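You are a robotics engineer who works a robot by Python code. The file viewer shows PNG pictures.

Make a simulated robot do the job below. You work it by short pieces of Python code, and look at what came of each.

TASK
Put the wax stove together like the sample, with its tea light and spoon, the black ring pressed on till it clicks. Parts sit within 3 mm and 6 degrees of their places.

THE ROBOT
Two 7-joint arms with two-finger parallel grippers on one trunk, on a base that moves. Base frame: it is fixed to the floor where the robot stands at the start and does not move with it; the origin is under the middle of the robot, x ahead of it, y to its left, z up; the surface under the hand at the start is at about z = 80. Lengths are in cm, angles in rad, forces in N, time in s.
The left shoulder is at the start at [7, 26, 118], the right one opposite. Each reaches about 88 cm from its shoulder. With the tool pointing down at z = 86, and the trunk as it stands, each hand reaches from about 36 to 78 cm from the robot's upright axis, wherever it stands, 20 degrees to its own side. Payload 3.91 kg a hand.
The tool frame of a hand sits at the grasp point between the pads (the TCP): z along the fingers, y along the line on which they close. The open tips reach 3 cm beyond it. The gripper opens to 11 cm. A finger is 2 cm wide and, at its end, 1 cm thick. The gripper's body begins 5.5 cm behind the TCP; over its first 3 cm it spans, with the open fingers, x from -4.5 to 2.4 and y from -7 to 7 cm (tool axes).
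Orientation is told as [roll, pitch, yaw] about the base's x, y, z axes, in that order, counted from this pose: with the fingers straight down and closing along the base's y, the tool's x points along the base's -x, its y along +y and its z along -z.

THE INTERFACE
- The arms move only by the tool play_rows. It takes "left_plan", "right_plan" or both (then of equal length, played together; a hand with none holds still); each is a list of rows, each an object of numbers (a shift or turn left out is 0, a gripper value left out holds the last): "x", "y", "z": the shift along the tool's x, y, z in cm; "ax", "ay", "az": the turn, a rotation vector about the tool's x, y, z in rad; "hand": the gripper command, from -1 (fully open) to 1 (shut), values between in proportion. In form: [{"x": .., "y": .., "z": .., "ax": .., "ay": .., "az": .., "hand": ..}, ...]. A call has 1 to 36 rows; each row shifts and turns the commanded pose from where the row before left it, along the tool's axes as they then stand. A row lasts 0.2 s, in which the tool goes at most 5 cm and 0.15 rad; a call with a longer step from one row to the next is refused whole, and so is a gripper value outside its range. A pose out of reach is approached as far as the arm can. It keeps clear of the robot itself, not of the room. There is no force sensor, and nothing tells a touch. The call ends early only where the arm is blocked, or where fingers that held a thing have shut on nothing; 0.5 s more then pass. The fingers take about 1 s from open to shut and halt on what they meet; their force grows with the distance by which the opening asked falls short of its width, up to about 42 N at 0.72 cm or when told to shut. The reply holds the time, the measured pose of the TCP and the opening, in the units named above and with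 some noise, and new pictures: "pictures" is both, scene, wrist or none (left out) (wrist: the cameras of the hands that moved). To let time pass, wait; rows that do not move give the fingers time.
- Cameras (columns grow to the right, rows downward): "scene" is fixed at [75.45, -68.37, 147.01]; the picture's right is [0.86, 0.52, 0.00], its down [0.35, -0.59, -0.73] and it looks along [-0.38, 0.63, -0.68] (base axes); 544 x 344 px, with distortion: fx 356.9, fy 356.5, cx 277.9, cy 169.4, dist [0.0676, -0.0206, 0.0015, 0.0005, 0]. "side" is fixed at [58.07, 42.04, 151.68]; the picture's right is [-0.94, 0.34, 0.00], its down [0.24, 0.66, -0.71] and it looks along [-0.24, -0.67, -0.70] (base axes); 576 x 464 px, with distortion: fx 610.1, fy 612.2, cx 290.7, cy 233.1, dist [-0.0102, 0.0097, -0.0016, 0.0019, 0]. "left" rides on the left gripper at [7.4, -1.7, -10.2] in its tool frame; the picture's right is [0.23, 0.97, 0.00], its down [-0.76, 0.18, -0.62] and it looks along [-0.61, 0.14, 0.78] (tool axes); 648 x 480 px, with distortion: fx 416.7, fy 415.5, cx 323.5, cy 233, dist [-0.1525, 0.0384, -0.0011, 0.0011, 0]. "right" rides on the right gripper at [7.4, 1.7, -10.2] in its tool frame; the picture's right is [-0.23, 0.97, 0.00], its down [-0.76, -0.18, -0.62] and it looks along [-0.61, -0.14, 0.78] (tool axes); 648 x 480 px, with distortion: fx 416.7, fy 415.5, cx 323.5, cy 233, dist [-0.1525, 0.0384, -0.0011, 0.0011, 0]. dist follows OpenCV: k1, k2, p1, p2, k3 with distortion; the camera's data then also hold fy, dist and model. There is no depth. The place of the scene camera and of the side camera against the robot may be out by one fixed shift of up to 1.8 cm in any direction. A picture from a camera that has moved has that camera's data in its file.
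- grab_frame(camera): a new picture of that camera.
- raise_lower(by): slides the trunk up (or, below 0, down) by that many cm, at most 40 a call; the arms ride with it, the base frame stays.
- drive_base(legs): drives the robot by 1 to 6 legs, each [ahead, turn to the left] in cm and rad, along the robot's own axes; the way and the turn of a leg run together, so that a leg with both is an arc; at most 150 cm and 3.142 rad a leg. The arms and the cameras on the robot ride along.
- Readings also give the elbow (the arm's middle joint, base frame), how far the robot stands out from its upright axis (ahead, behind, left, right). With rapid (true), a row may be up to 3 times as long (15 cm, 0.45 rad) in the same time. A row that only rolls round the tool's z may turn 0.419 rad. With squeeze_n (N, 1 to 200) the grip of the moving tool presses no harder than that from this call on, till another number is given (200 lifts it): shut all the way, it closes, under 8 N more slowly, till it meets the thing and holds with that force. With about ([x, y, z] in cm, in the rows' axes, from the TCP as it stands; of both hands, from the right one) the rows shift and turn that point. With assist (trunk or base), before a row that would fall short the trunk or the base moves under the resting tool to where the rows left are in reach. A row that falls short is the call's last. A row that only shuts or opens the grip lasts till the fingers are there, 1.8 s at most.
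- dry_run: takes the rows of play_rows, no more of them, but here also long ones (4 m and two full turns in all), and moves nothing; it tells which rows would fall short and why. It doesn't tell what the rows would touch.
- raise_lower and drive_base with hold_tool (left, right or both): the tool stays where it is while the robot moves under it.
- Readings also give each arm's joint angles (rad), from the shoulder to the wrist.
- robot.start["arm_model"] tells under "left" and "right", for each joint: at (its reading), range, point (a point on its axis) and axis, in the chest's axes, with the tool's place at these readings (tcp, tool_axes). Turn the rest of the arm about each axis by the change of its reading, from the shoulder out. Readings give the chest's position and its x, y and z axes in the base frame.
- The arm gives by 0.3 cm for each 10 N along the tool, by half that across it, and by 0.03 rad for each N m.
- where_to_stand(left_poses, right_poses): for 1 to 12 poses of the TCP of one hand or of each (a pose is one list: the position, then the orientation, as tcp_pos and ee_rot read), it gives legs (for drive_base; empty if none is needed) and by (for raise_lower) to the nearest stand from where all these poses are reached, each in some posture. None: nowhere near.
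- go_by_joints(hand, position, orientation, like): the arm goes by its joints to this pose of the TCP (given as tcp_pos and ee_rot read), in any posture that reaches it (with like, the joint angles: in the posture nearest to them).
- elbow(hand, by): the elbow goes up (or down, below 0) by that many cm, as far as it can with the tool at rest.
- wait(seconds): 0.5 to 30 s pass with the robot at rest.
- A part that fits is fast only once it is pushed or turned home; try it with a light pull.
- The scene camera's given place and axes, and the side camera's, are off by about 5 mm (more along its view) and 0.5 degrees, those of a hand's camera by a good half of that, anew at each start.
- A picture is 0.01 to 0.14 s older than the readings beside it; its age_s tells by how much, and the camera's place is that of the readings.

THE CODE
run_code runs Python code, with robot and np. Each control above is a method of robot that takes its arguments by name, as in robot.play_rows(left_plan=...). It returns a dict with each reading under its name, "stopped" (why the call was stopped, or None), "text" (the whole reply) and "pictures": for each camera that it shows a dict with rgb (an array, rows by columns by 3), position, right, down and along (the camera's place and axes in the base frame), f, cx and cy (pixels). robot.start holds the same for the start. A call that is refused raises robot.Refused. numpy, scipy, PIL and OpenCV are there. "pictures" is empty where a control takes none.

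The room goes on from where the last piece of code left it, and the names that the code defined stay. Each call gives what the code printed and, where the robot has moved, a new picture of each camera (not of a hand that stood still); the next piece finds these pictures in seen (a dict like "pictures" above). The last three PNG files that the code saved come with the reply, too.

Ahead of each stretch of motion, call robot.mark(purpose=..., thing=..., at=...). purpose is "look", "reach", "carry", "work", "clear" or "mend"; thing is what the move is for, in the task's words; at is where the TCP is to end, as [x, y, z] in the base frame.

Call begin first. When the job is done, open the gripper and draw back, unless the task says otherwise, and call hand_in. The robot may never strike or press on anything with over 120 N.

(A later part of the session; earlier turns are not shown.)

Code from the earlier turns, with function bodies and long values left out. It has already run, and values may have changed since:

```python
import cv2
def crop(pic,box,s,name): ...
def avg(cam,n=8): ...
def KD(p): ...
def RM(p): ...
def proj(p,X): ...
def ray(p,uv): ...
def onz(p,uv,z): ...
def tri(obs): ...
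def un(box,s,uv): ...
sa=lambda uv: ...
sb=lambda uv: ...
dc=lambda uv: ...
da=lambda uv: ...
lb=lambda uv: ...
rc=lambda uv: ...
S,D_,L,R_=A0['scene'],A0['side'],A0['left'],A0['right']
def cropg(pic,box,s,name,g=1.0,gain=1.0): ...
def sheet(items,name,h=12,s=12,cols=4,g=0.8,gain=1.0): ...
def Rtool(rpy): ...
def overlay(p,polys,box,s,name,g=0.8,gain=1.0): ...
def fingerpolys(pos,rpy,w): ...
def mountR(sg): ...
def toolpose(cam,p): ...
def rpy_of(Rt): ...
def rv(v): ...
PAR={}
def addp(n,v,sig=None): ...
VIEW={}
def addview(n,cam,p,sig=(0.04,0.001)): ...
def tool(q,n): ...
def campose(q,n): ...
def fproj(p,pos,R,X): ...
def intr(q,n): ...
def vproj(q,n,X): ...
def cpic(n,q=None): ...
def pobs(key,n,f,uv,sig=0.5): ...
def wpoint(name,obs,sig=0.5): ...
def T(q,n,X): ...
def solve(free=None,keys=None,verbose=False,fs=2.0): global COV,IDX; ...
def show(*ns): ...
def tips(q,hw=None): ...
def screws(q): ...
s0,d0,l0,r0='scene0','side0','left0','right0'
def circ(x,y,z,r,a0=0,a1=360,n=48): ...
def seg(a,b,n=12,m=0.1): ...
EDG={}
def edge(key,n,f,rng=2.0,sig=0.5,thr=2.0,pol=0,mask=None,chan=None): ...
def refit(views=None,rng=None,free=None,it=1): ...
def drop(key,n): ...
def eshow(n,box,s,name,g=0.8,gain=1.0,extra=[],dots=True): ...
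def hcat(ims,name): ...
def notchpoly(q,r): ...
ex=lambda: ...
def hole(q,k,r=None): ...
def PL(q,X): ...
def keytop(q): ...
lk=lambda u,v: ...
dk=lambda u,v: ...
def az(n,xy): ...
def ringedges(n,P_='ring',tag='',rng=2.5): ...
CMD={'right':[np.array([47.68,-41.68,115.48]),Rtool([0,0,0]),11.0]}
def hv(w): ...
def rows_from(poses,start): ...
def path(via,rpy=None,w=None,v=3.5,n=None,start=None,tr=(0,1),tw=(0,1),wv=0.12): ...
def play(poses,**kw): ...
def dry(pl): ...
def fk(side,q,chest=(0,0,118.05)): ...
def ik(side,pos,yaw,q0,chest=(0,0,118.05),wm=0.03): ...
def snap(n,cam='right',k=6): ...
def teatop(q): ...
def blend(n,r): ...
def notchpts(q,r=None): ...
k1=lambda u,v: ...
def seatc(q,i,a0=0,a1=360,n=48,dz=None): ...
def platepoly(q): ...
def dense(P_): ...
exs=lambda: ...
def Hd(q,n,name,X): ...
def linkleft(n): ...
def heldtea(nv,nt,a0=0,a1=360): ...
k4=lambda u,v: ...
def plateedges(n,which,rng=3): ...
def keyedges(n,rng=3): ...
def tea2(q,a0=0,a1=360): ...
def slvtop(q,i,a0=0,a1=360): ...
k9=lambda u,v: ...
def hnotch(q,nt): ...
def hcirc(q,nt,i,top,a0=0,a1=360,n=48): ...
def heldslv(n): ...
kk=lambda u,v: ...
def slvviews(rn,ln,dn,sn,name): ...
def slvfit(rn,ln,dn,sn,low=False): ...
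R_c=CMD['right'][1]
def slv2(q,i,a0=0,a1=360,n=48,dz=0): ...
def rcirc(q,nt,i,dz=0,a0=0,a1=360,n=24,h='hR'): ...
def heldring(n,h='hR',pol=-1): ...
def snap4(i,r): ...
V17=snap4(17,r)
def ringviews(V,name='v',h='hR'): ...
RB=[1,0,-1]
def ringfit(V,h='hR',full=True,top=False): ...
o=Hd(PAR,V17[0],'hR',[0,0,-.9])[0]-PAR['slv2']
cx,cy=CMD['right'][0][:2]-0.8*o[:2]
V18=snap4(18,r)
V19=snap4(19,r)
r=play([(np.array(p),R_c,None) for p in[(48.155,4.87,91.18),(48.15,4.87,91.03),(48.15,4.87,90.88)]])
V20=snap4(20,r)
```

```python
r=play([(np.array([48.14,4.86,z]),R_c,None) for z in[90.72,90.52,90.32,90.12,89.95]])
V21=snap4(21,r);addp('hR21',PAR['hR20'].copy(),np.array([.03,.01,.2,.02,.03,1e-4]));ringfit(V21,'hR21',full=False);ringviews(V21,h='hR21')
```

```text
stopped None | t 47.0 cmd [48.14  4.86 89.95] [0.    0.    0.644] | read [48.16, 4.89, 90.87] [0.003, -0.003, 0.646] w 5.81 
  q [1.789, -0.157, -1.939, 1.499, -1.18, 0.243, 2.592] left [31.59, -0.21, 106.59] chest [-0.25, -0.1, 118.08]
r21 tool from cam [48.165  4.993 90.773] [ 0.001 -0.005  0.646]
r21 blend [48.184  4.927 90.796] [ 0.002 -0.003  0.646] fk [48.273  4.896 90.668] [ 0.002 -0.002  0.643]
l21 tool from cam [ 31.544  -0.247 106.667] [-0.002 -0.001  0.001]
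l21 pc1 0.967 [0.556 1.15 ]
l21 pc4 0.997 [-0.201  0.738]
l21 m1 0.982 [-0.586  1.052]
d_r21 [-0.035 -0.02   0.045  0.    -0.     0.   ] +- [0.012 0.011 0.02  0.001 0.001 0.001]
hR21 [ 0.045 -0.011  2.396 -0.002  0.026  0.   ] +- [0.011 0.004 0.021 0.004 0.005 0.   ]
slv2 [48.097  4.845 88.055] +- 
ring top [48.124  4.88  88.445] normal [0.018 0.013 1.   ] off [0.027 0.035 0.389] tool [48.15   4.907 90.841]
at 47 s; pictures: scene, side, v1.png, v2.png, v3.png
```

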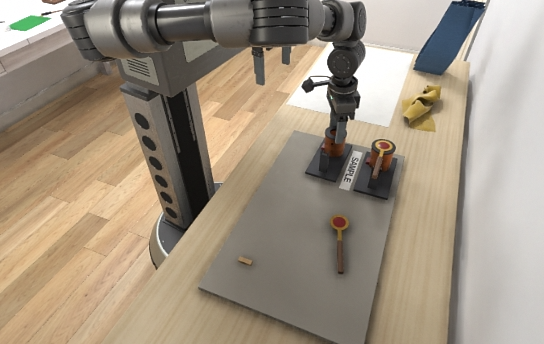

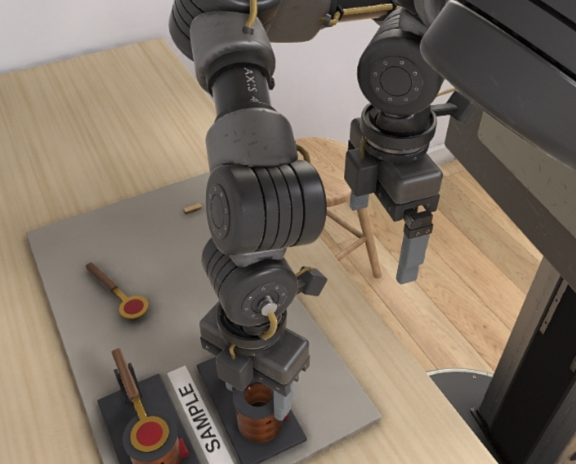

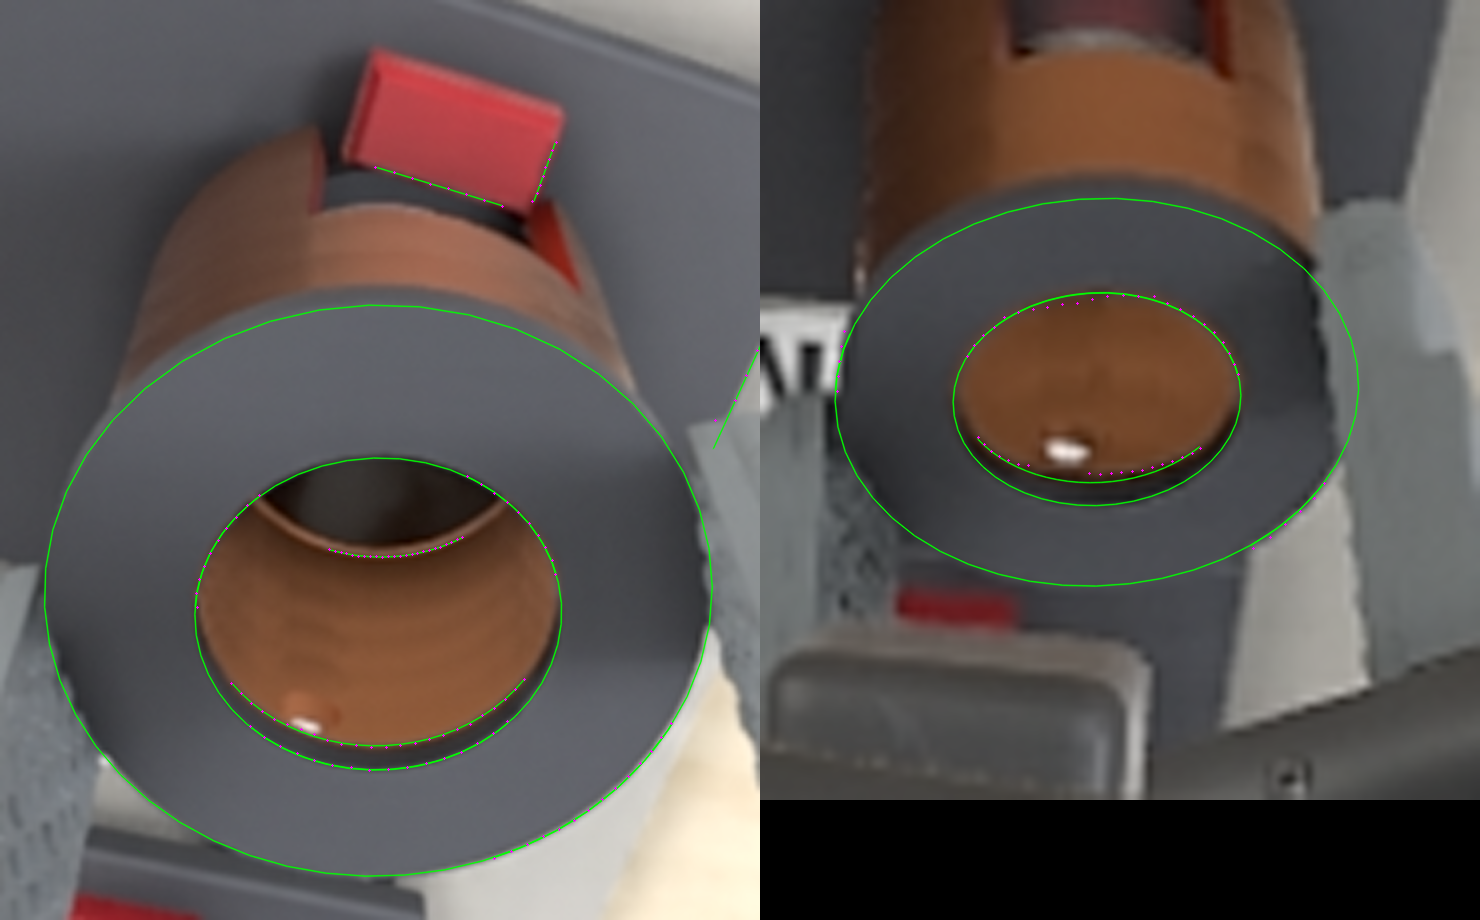

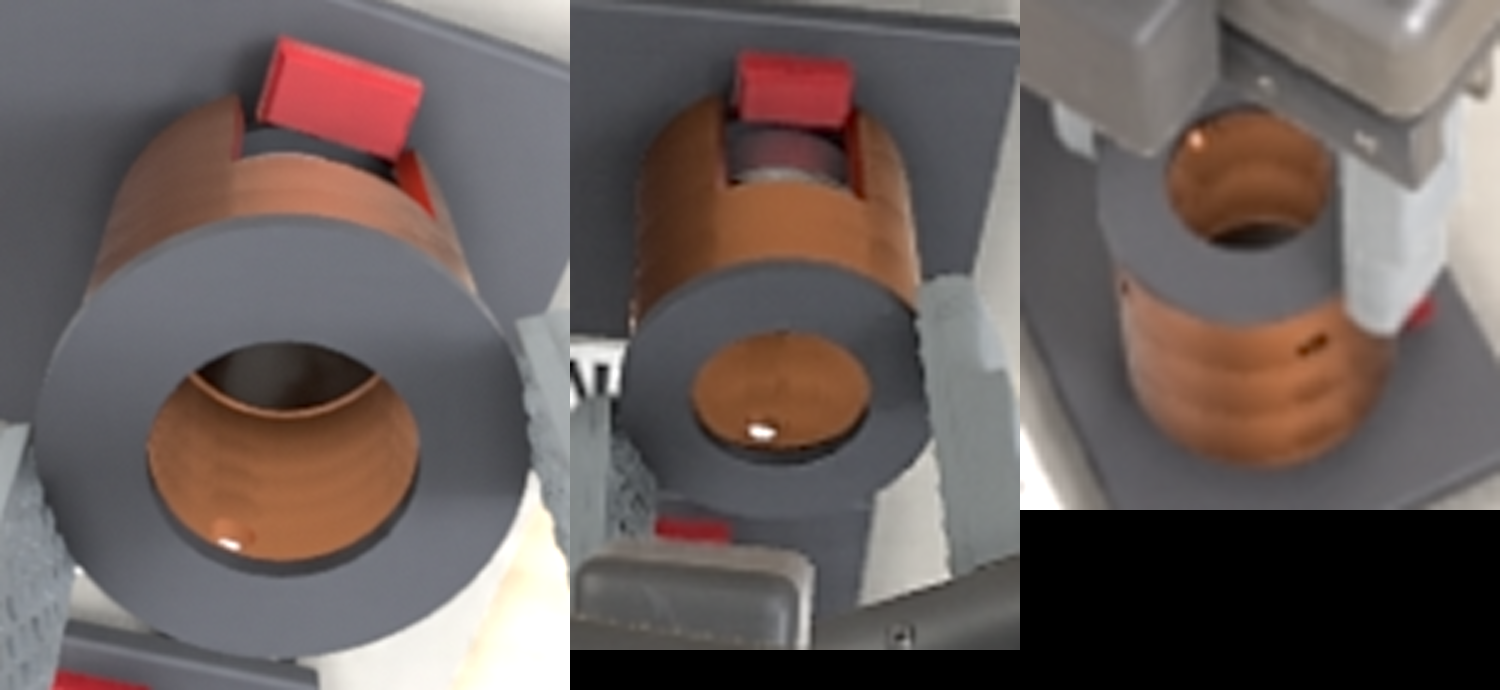

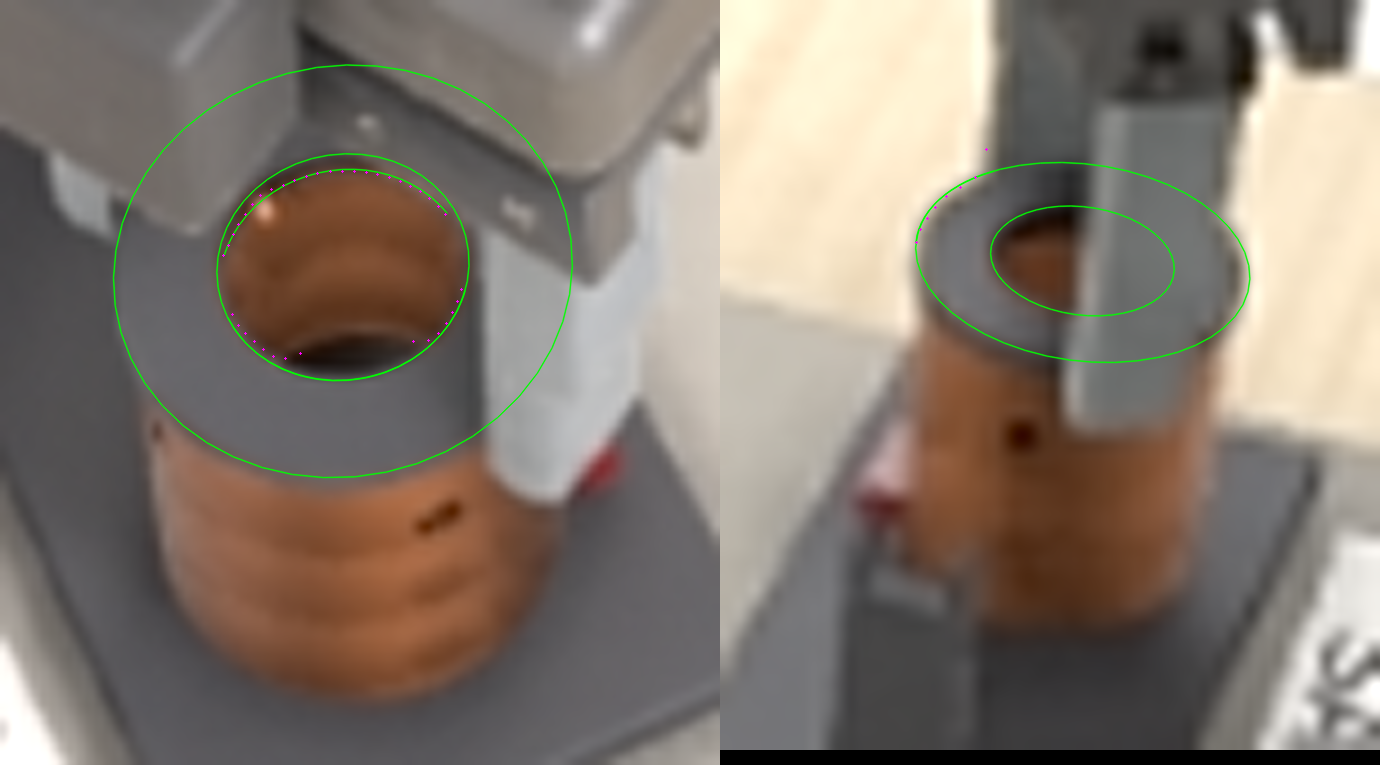

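```python
robot.mark(purpose="work",thing="black ring (light pull to check the click)",at=[48.14,4.86,91.06])
r=play([(np.array([48.14,4.86,z]),R_c,None) for z in[90.3,90.7,90.92,91.06]])
V22=snap4(22,r);addp('hR22',PAR['hR21'].copy(),np.array([.03,.01,.2,.02,.03,1e-4]));ringfit(V22,'hR22',full=False)
def shift(na,nb,box):
    g=lambda p:p['rgbf'][box[1]:box[3],box[0]:box[2],0].astype(np.float32)
    cc,W=cv2.findTransformECC(g(VIEW[na]['p']),g(VIEW[nb]['p']),np.eye(2,3,dtype=np.float32),cv2.MOTION_TRANSLATION,(3,100,1e-6),None,1);return round(cc,3),W[:,2]
print('side: body foot',shift('d21','d22',(242,428,276,448)),'hole',shift('d21','d22',(261,418,275,428)))
print('hand cam: hole in body 20->21',shift('r20','r21',(302,190,324,203)),'21->22',shift('r21','r22',(302,190,324,203)),'key',shift('r21','r22',(322,26,382,64)))
hcat([cropg(VIEW[n]['p'],(265,20,405,225),4,None,.8,1.6) for n in('r20','r21','r22')],'a.png')
hcat([cropg(VIEW[n]['p'],(300,170,375,280),7,None,.8,1.6) for n in('l20','l21','l22')],'b.png')
hcat([cropg(VIEW[n]['p'],(225,375,295,450),7,None,.8,1.5) for n in('d20','d21','d22')],'c.png')
```

```text
stopped None | t 48.2 cmd [48.14  4.86 91.06] [0.    0.    0.644] | read [48.11, 4.85, 90.94] [0.0, 0.001, 0.646] w 5.81 
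  q [1.794, -0.157, -1.932, 1.504, -1.189, 0.246, 2.594] left [31.74, -0.02, 106.68] chest [0.03, 0.0, 118.12]
r22 tool from cam [48.225  4.984 91.   ] [ 0.001 -0.     0.647]
r22 blend [48.156  4.903 90.973] [0.    0.    0.646] fk [48.138  4.879 90.999] [-0.     0.     0.645]
l22 tool from cam [ 31.89   -0.197 106.848] [ 0.001 -0.001 -0.001]
l22 pc1 0.986 [ 0.378 -0.352]
l22 pc4 0.984 [-0.505 -0.387]
l22 m1 0.993 [-0.643 -0.763]
d_r22 [ 0.035  0.003  0.049  0.001 -0.     0.   ] +- [0.012 0.011 0.02  0.001 0.001 0.001]
hR22 [ 0.042 -0.014  2.411 -0.001  0.019  0.   ] +- [0.011 0.004 0.02  0.004 0.005 0.   ]
slv2 [48.097  4.845 88.055] +- 
ring top [48.165  4.871 88.61 ] normal [0.015 0.012 1.   ] off [0.068 0.026 0.555] tool [48.191  4.906 91.022]
side: body foot (0.962, array([-0.696, -0.189], dtype=float32)) hole (0.912, array([-0.156, -0.657], dtype=float32))
hand cam: hole in body 20->21 (0.929, array([1.502, 2.04 ], dtype=float32)) 21->22 (0.992, array([-0.073, -0.012], dtype=float32)) key (0.994, array([ 0.509, -1.294], dtype=float32))
at 48 s; pictures: scene, side, a.png, b.png, c.png
```

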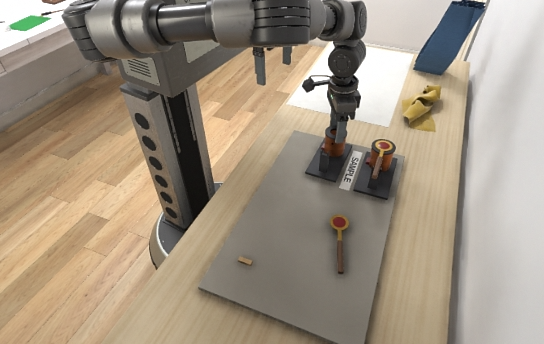

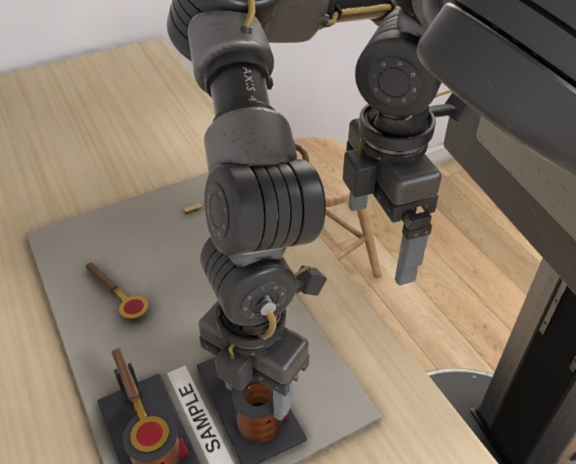

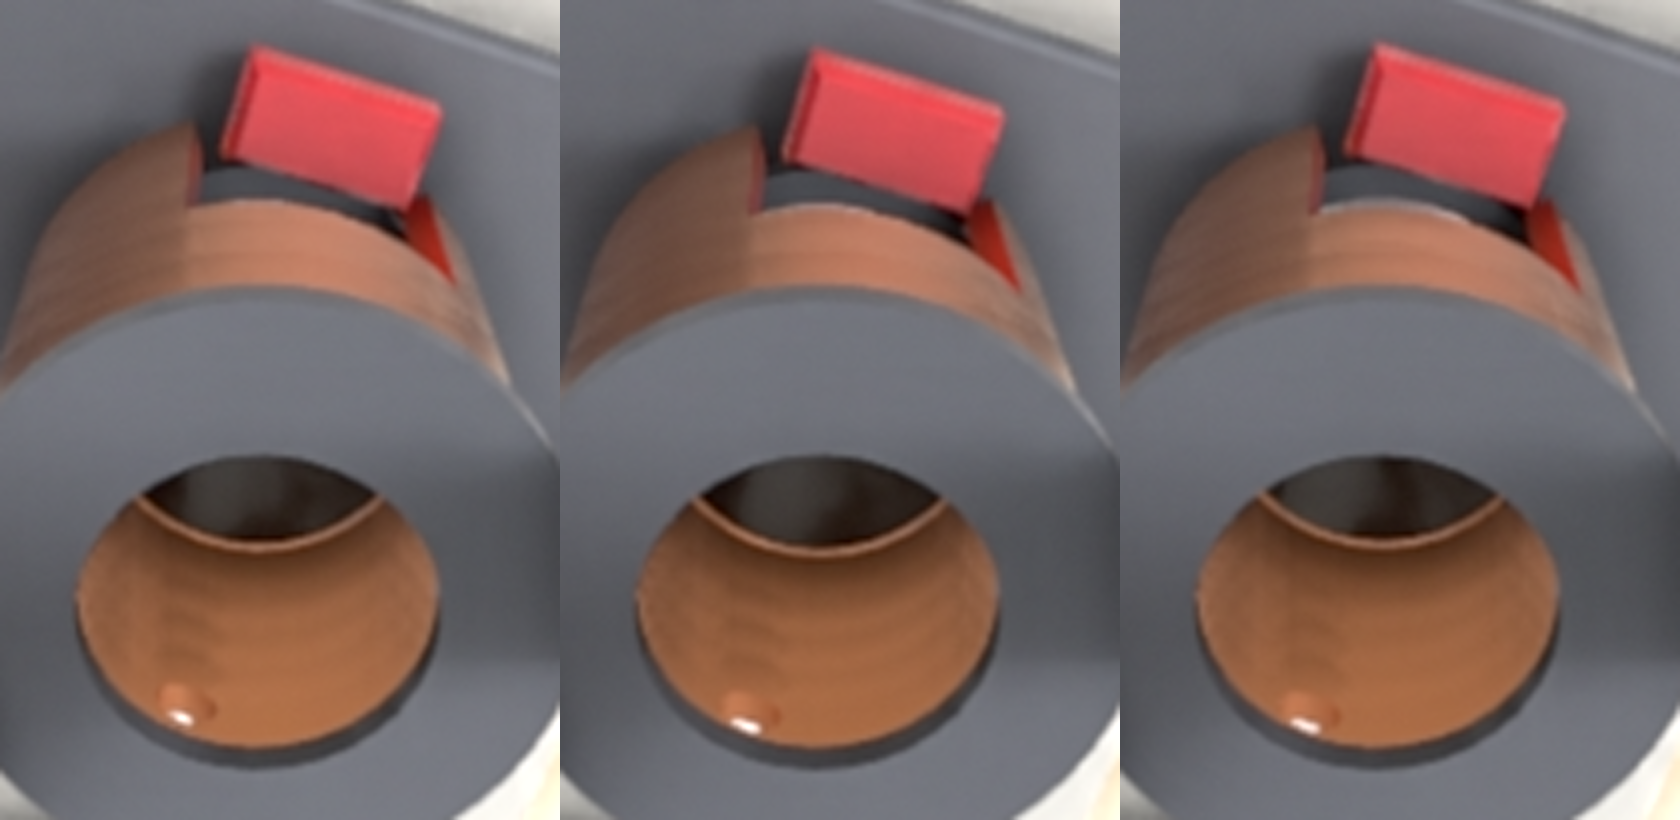

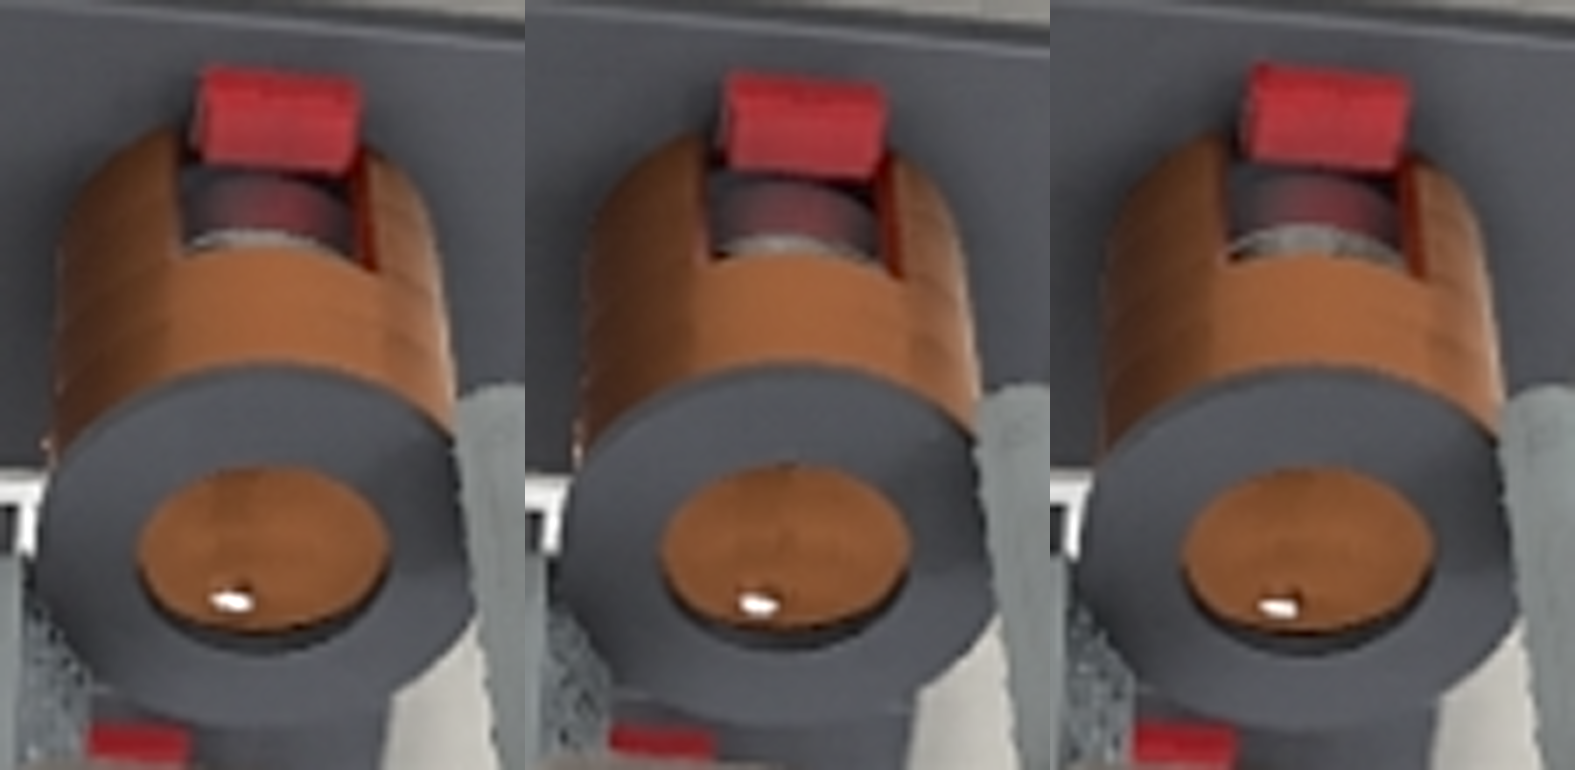

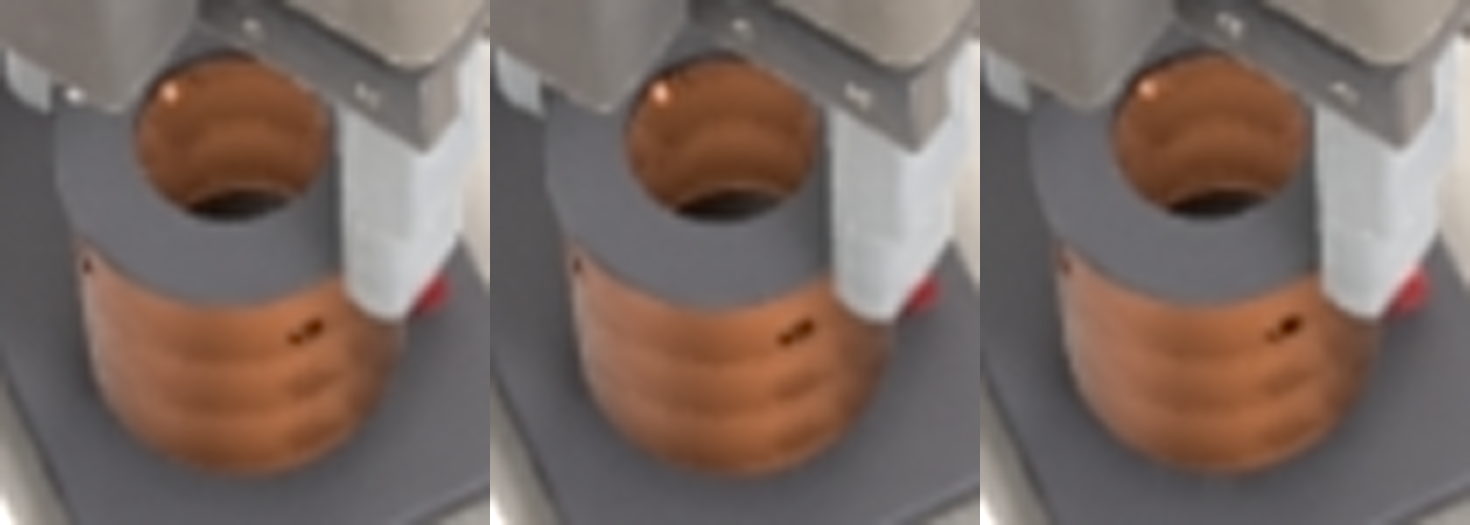

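```python
robot.mark(purpose="work",thing="black ring",at=[48.11,4.87,90.8])
r=play([(np.array(p),R_c,None) for p in[(48.12,4.87,90.88),(48.11,4.87,90.7)]])
robot.mark(purpose="clear",thing="black ring",at=[48.11,4.87,94])
r=play([(CMD['right'][0],R_c,7.6)])
V23=snap4(23,r)
hcat([cropg(VIEW['r1']['p'],(180,165,345,275),5,None,.8,1.1),cropg(VIEW['r9']['p'],(0,100,155,280),4,None,.8,1.2)],'a.png')
hcat([cropg(D_,(80,255,155,325),10,None,.8,1.2),cropg(S,(322,208,357,278),12,None,.8,1.2)],'b.png')
hcat([cropg(VIEW['r17']['p'],(15,230,160,345),6,None,.8,1.5),cropg(VIEW['r10']['p'],(0,180,135,325),5,None,.8,1.2)],'c.png')
```

```text
stopped None | t 49.0 cmd [48.11  4.87 90.7 ] [0.    0.    0.644] | read [48.13, 4.73, 90.83] [0.002, -0.001, 0.646] w 5.81 
  q [1.791, -0.157, -1.934, 1.504, -1.185, 0.241, 2.595] left [31.7, -0.04, 106.66] chest [-0.0, -0.02, 118.14]
stopped None | t 49.8 cmd [48.11  4.87 90.7 ] [0.    0.    0.644] | read [48.13, 4.84, 90.75] [0.002, -0.001, 0.646] w 7.66 
  q [1.787, -0.157, -1.934, 1.504, -1.185, 0.239, 2.594] left [31.7, -0.05, 106.69] chest [-0.02, -0.01, 118.13]
r23 tool from cam [48.191  5.075 90.825] [ 0.    -0.003  0.645]
r23 blend [48.144  4.939 90.759] [ 0.001 -0.002  0.646] fk [48.092  4.926 90.665] [ 0.002 -0.001  0.646]
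l23 tool from cam [ 31.843  -0.196 106.83 ] [ 0.001 -0.001 -0.001]
l23 pc1 0.971 [-0.02  0.43]
l23 pc4 0.977 [-0.485  0.471]
l23 m1 0.925 [-0.843 -0.158]
at 50 s; pictures: scene, right, side, a.png, b.png, c.png
```

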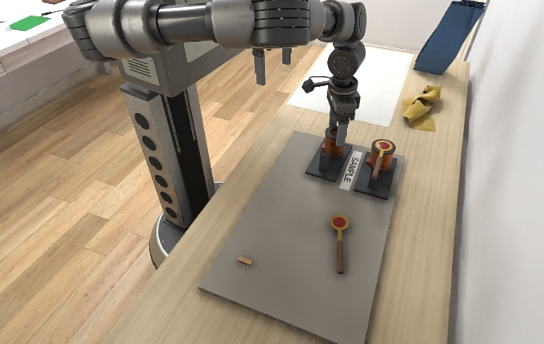

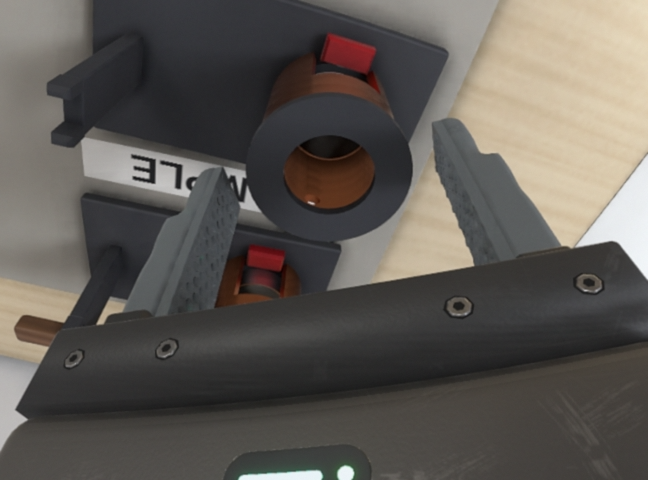

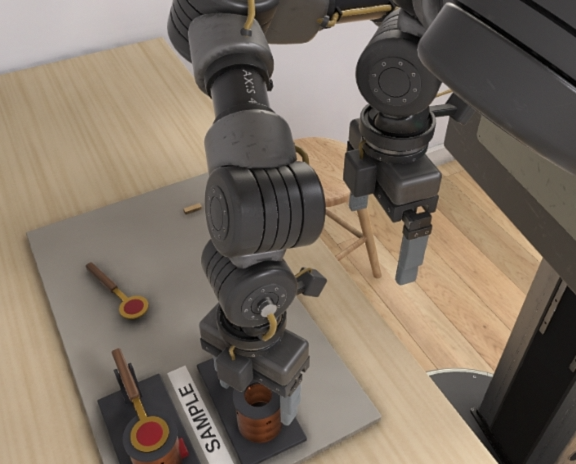

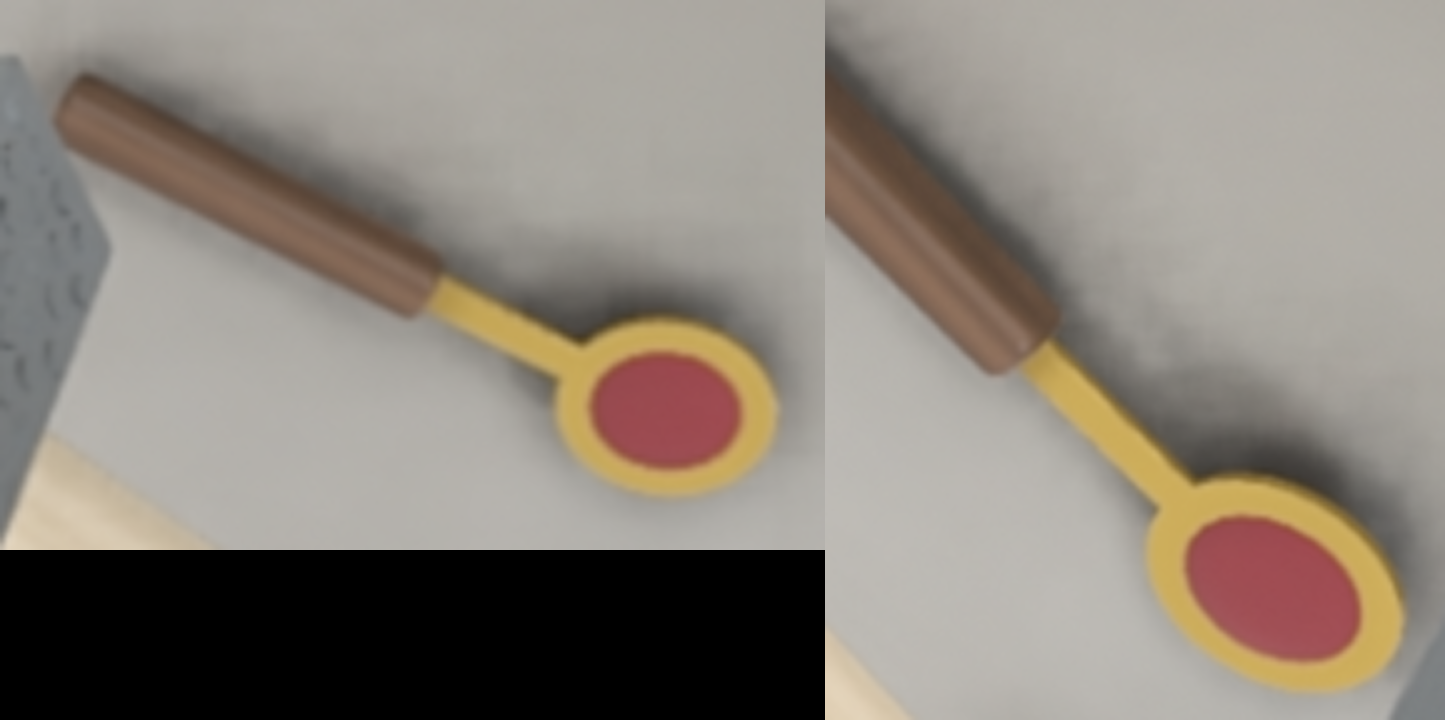

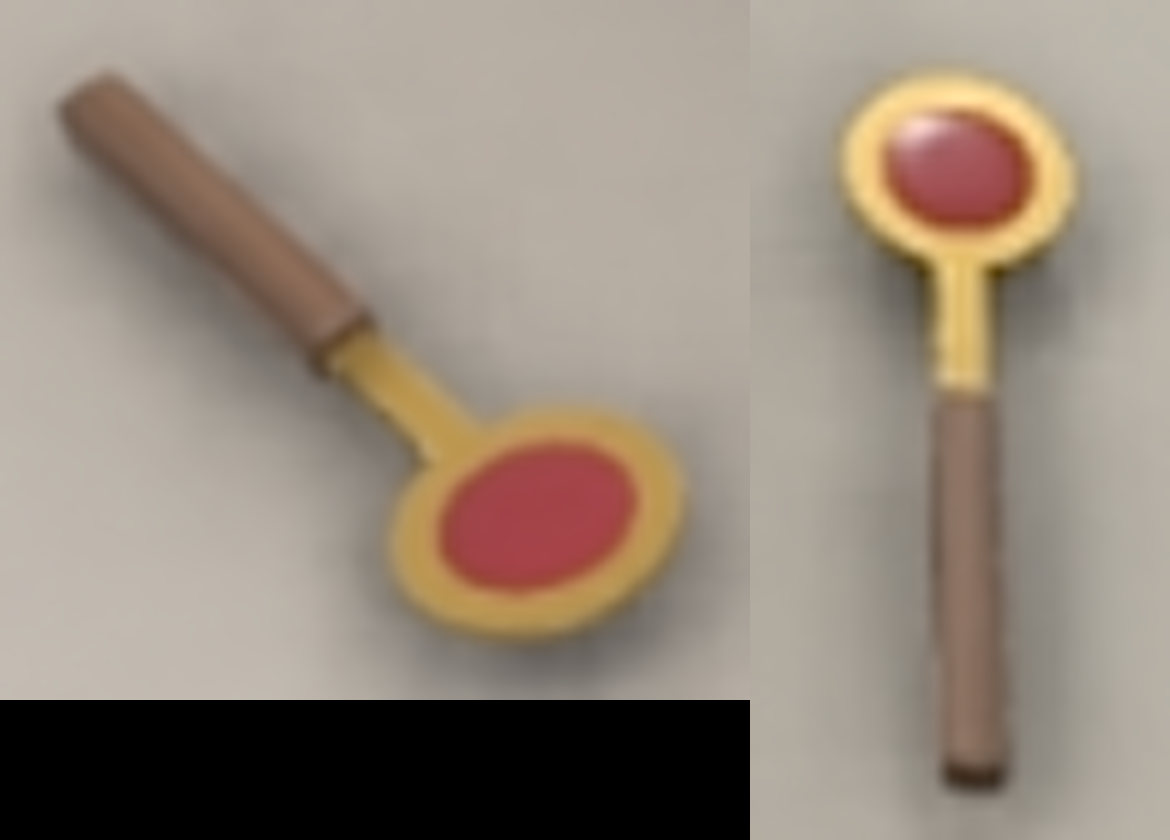

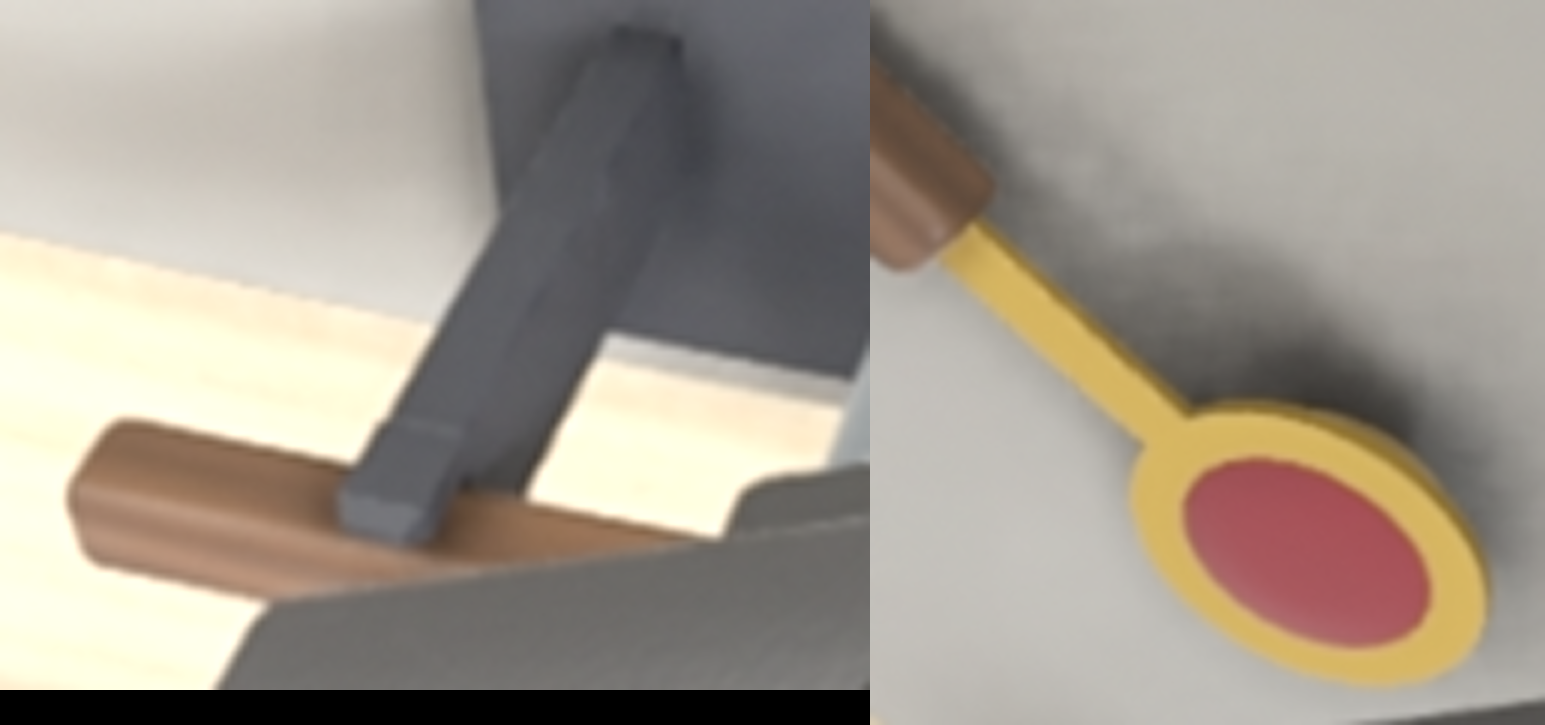

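```python
for k in list(EDG):
    if k[1] in('spo','spi'): drop(k[1],k[2])
addp('sp',list(PAR['spn'])+[0,0.03,np.radians(-65)],np.array([2,2,2,.01,.1,.3]))
addp('sam',list(PAR['psam'])+[0,0,np.radians(-81)],np.array([2,2,2,.01,.1,.3]))
addp('hnd',[0.6,0.6,0.3,-0.15,5.0,12.5],np.array([.2,.2,.1,.3,.5,.5]));addp('wax',0.02,.1)
def Rxyz(a): return rv([0,0,a[2]])@rv([0,a[1],0])@rv([a[0],0,0])
def W(name): return lambda q:(q[name][:3],Rxyz(q[name][3:]))
def SP(q,F,X): t,R=F(q);return np.atleast_2d(X)@R.T+t
def hsil(q,F,n,sg,x0,x1,m=12):
    t,R=F(q);c=R.T@(campose(q,n)[0]-t);hw,hh,cr,z0,_,_=q['hnd'];d=c[1:]-[0,z0];d=d/np.linalg.norm(d);nn=sg*np.array([d[1],-d[0]])
    s=np.tanh(nn*30)*[hw-cr,hh-cr]+cr*nn
    return SP(q,F,np.c_[np.linspace(x0,x1,m),np.full(m,s[0]),np.full(m,s[1]+z0)])
def spoonedges(tag,F,n,bowl=(20,340),hx=(5.5,12),rng=3,neck=True):
    if bowl:
        a=az(n,F(PAR)[0])-np.degrees(np.arctan2(F(PAR)[1][1,0],F(PAR)[1][0,0]))
        edge(tag+'o',n,lambda q:SP(q,F,circ(0,0,0,q['spnD'][0],bowl[0],bowl[1],36)),rng)
        edge(tag+'i',n,lambda q:SP(q,F,circ(0,0,q['wax'][0],q['spnD'][1],bowl[0]-15,bowl[1]+15,36)),rng,chan=[0,1,0],pol=-1)
    if hx:
        for sg in(-1,1): edge(tag+'h%d'%sg,n,lambda q,sg=sg:hsil(q,F,n,sg,*hx),rng)
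spoonedges('sp',W('sp'),'r1');spoonedges('sp',W('sp'),d0);spoonedges('sp',W('sp'),s0,rng=2);spoonedges('sp',W('sp'),r0,hx=(11,12.2))
spoonedges('sp',W('sp'),'r9',hx=(5.5,8.5));spoonedges('sp',W('sp'),'r10',hx=None)
spoonedges('sam',W('sam'),d0);spoonedges('sam',W('sam'),s0,rng=2);spoonedges('sam',W('sam'),'r17',bowl=None,hx=(10.5,12.1),rng=4)
fr=['sp','sam','hnd','wax','spnD']
refit(views=['r1','r9','r10','r17',d0,s0,r0],it=3,free=fr);show(*fr,'zmat');print(np.degrees(PAR['sp'][3:]),np.degrees(PAR['sam'][3:]))
addp('post',[0,-9.6,0.4,0.75,1.1,6.8,5.9],np.array([.1,.5,.2,.3,.3,.5,.5]))
def prong(q,sg,top=1):
    x0,y0,hy,xi,xo,zt,zf=q['post'];z=zt if top else zf
    return PL(q,[[x0+sg*xo,y0-hy,z],[x0+sg*xi,y0-hy,z],[x0+sg*xi,y0+hy,z],[x0+sg*xo,y0+hy,z],[x0+sg*xo,y0-hy,z]])
kp=lambda u,v:un((0,20),7,(u,v))
pobs(('post','r11'),'r11',lambda q:np.vstack([prong(q,-1)[[0,1,3]],prong(q,1)[[1,0,3]],prong(q,1,0)[1]]),[kp(118,556),kp(117,655),kp(297,595),kp(165,928),kp(170,1015),kp(345,1042),kp(277,838)],1.5)
pobs(('post','d0'),d0,lambda q:np.array([prong(q,-1)[:4].mean(0),prong(q,1)[:4].mean(0)]),[dk(377,76),dk(285,112)],1)
pobs(('post','l0'),l0,lambda q:prong(q,1)[[0,3]],[lb((175,680)),lb((229,684))],1)
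solve(['post']);show('post','zpl')
pp=[prong(PAR,s,t) for s in(-1,1) for t in(0,1)]
hcat([eshow('r1',(180,165,345,275),5,None),eshow('r9',(0,100,155,280),4,None)],'a.png')
hcat([eshow('r23',(30,20,160,160),5,None,gain=1.6,extra=pp),eshow(d0,(205,320,255,375),10,None,gain=1.6,extra=pp),eshow(l0,(215,185,265,260),8,None,gain=1.6,extra=pp)],'b.png')
hcat([eshow('r17',(15,230,160,345),5,None),eshow(d0,(100,340,190,464),7,None)],'c.png')
```

```text
sp [ 59.947 -18.256  82.448  -0.001   0.059  -1.132] +- [0.006 0.006 0.008 0.003 0.003 0.001]
sam [60.966  5.666 88.735 -0.     0.009 -1.414] +- [0.009 0.013 0.021 0.008 0.003 0.002]
hnd [ 0.602  0.624  0.389 -0.06   5.    12.5  ] +- [0.01  0.029 0.061 0.023 0.5   0.5  ]
wax [0.012] +- [0.007]
spnD [2.099 1.452] +- [0.004 0.004]
zmat [81.094] +- 
[ -0.052   3.401 -64.849] [ -0.016   0.511 -81.035]
post [ 0.026 -9.355  0.405  0.684  1.118  6.862  5.915] +- [0.048 0.047 0.02  0.032 0.026 0.073 0.106]
zpl [81.978] +-
at 50 s; pictures: a.png, b.png, c.png
```

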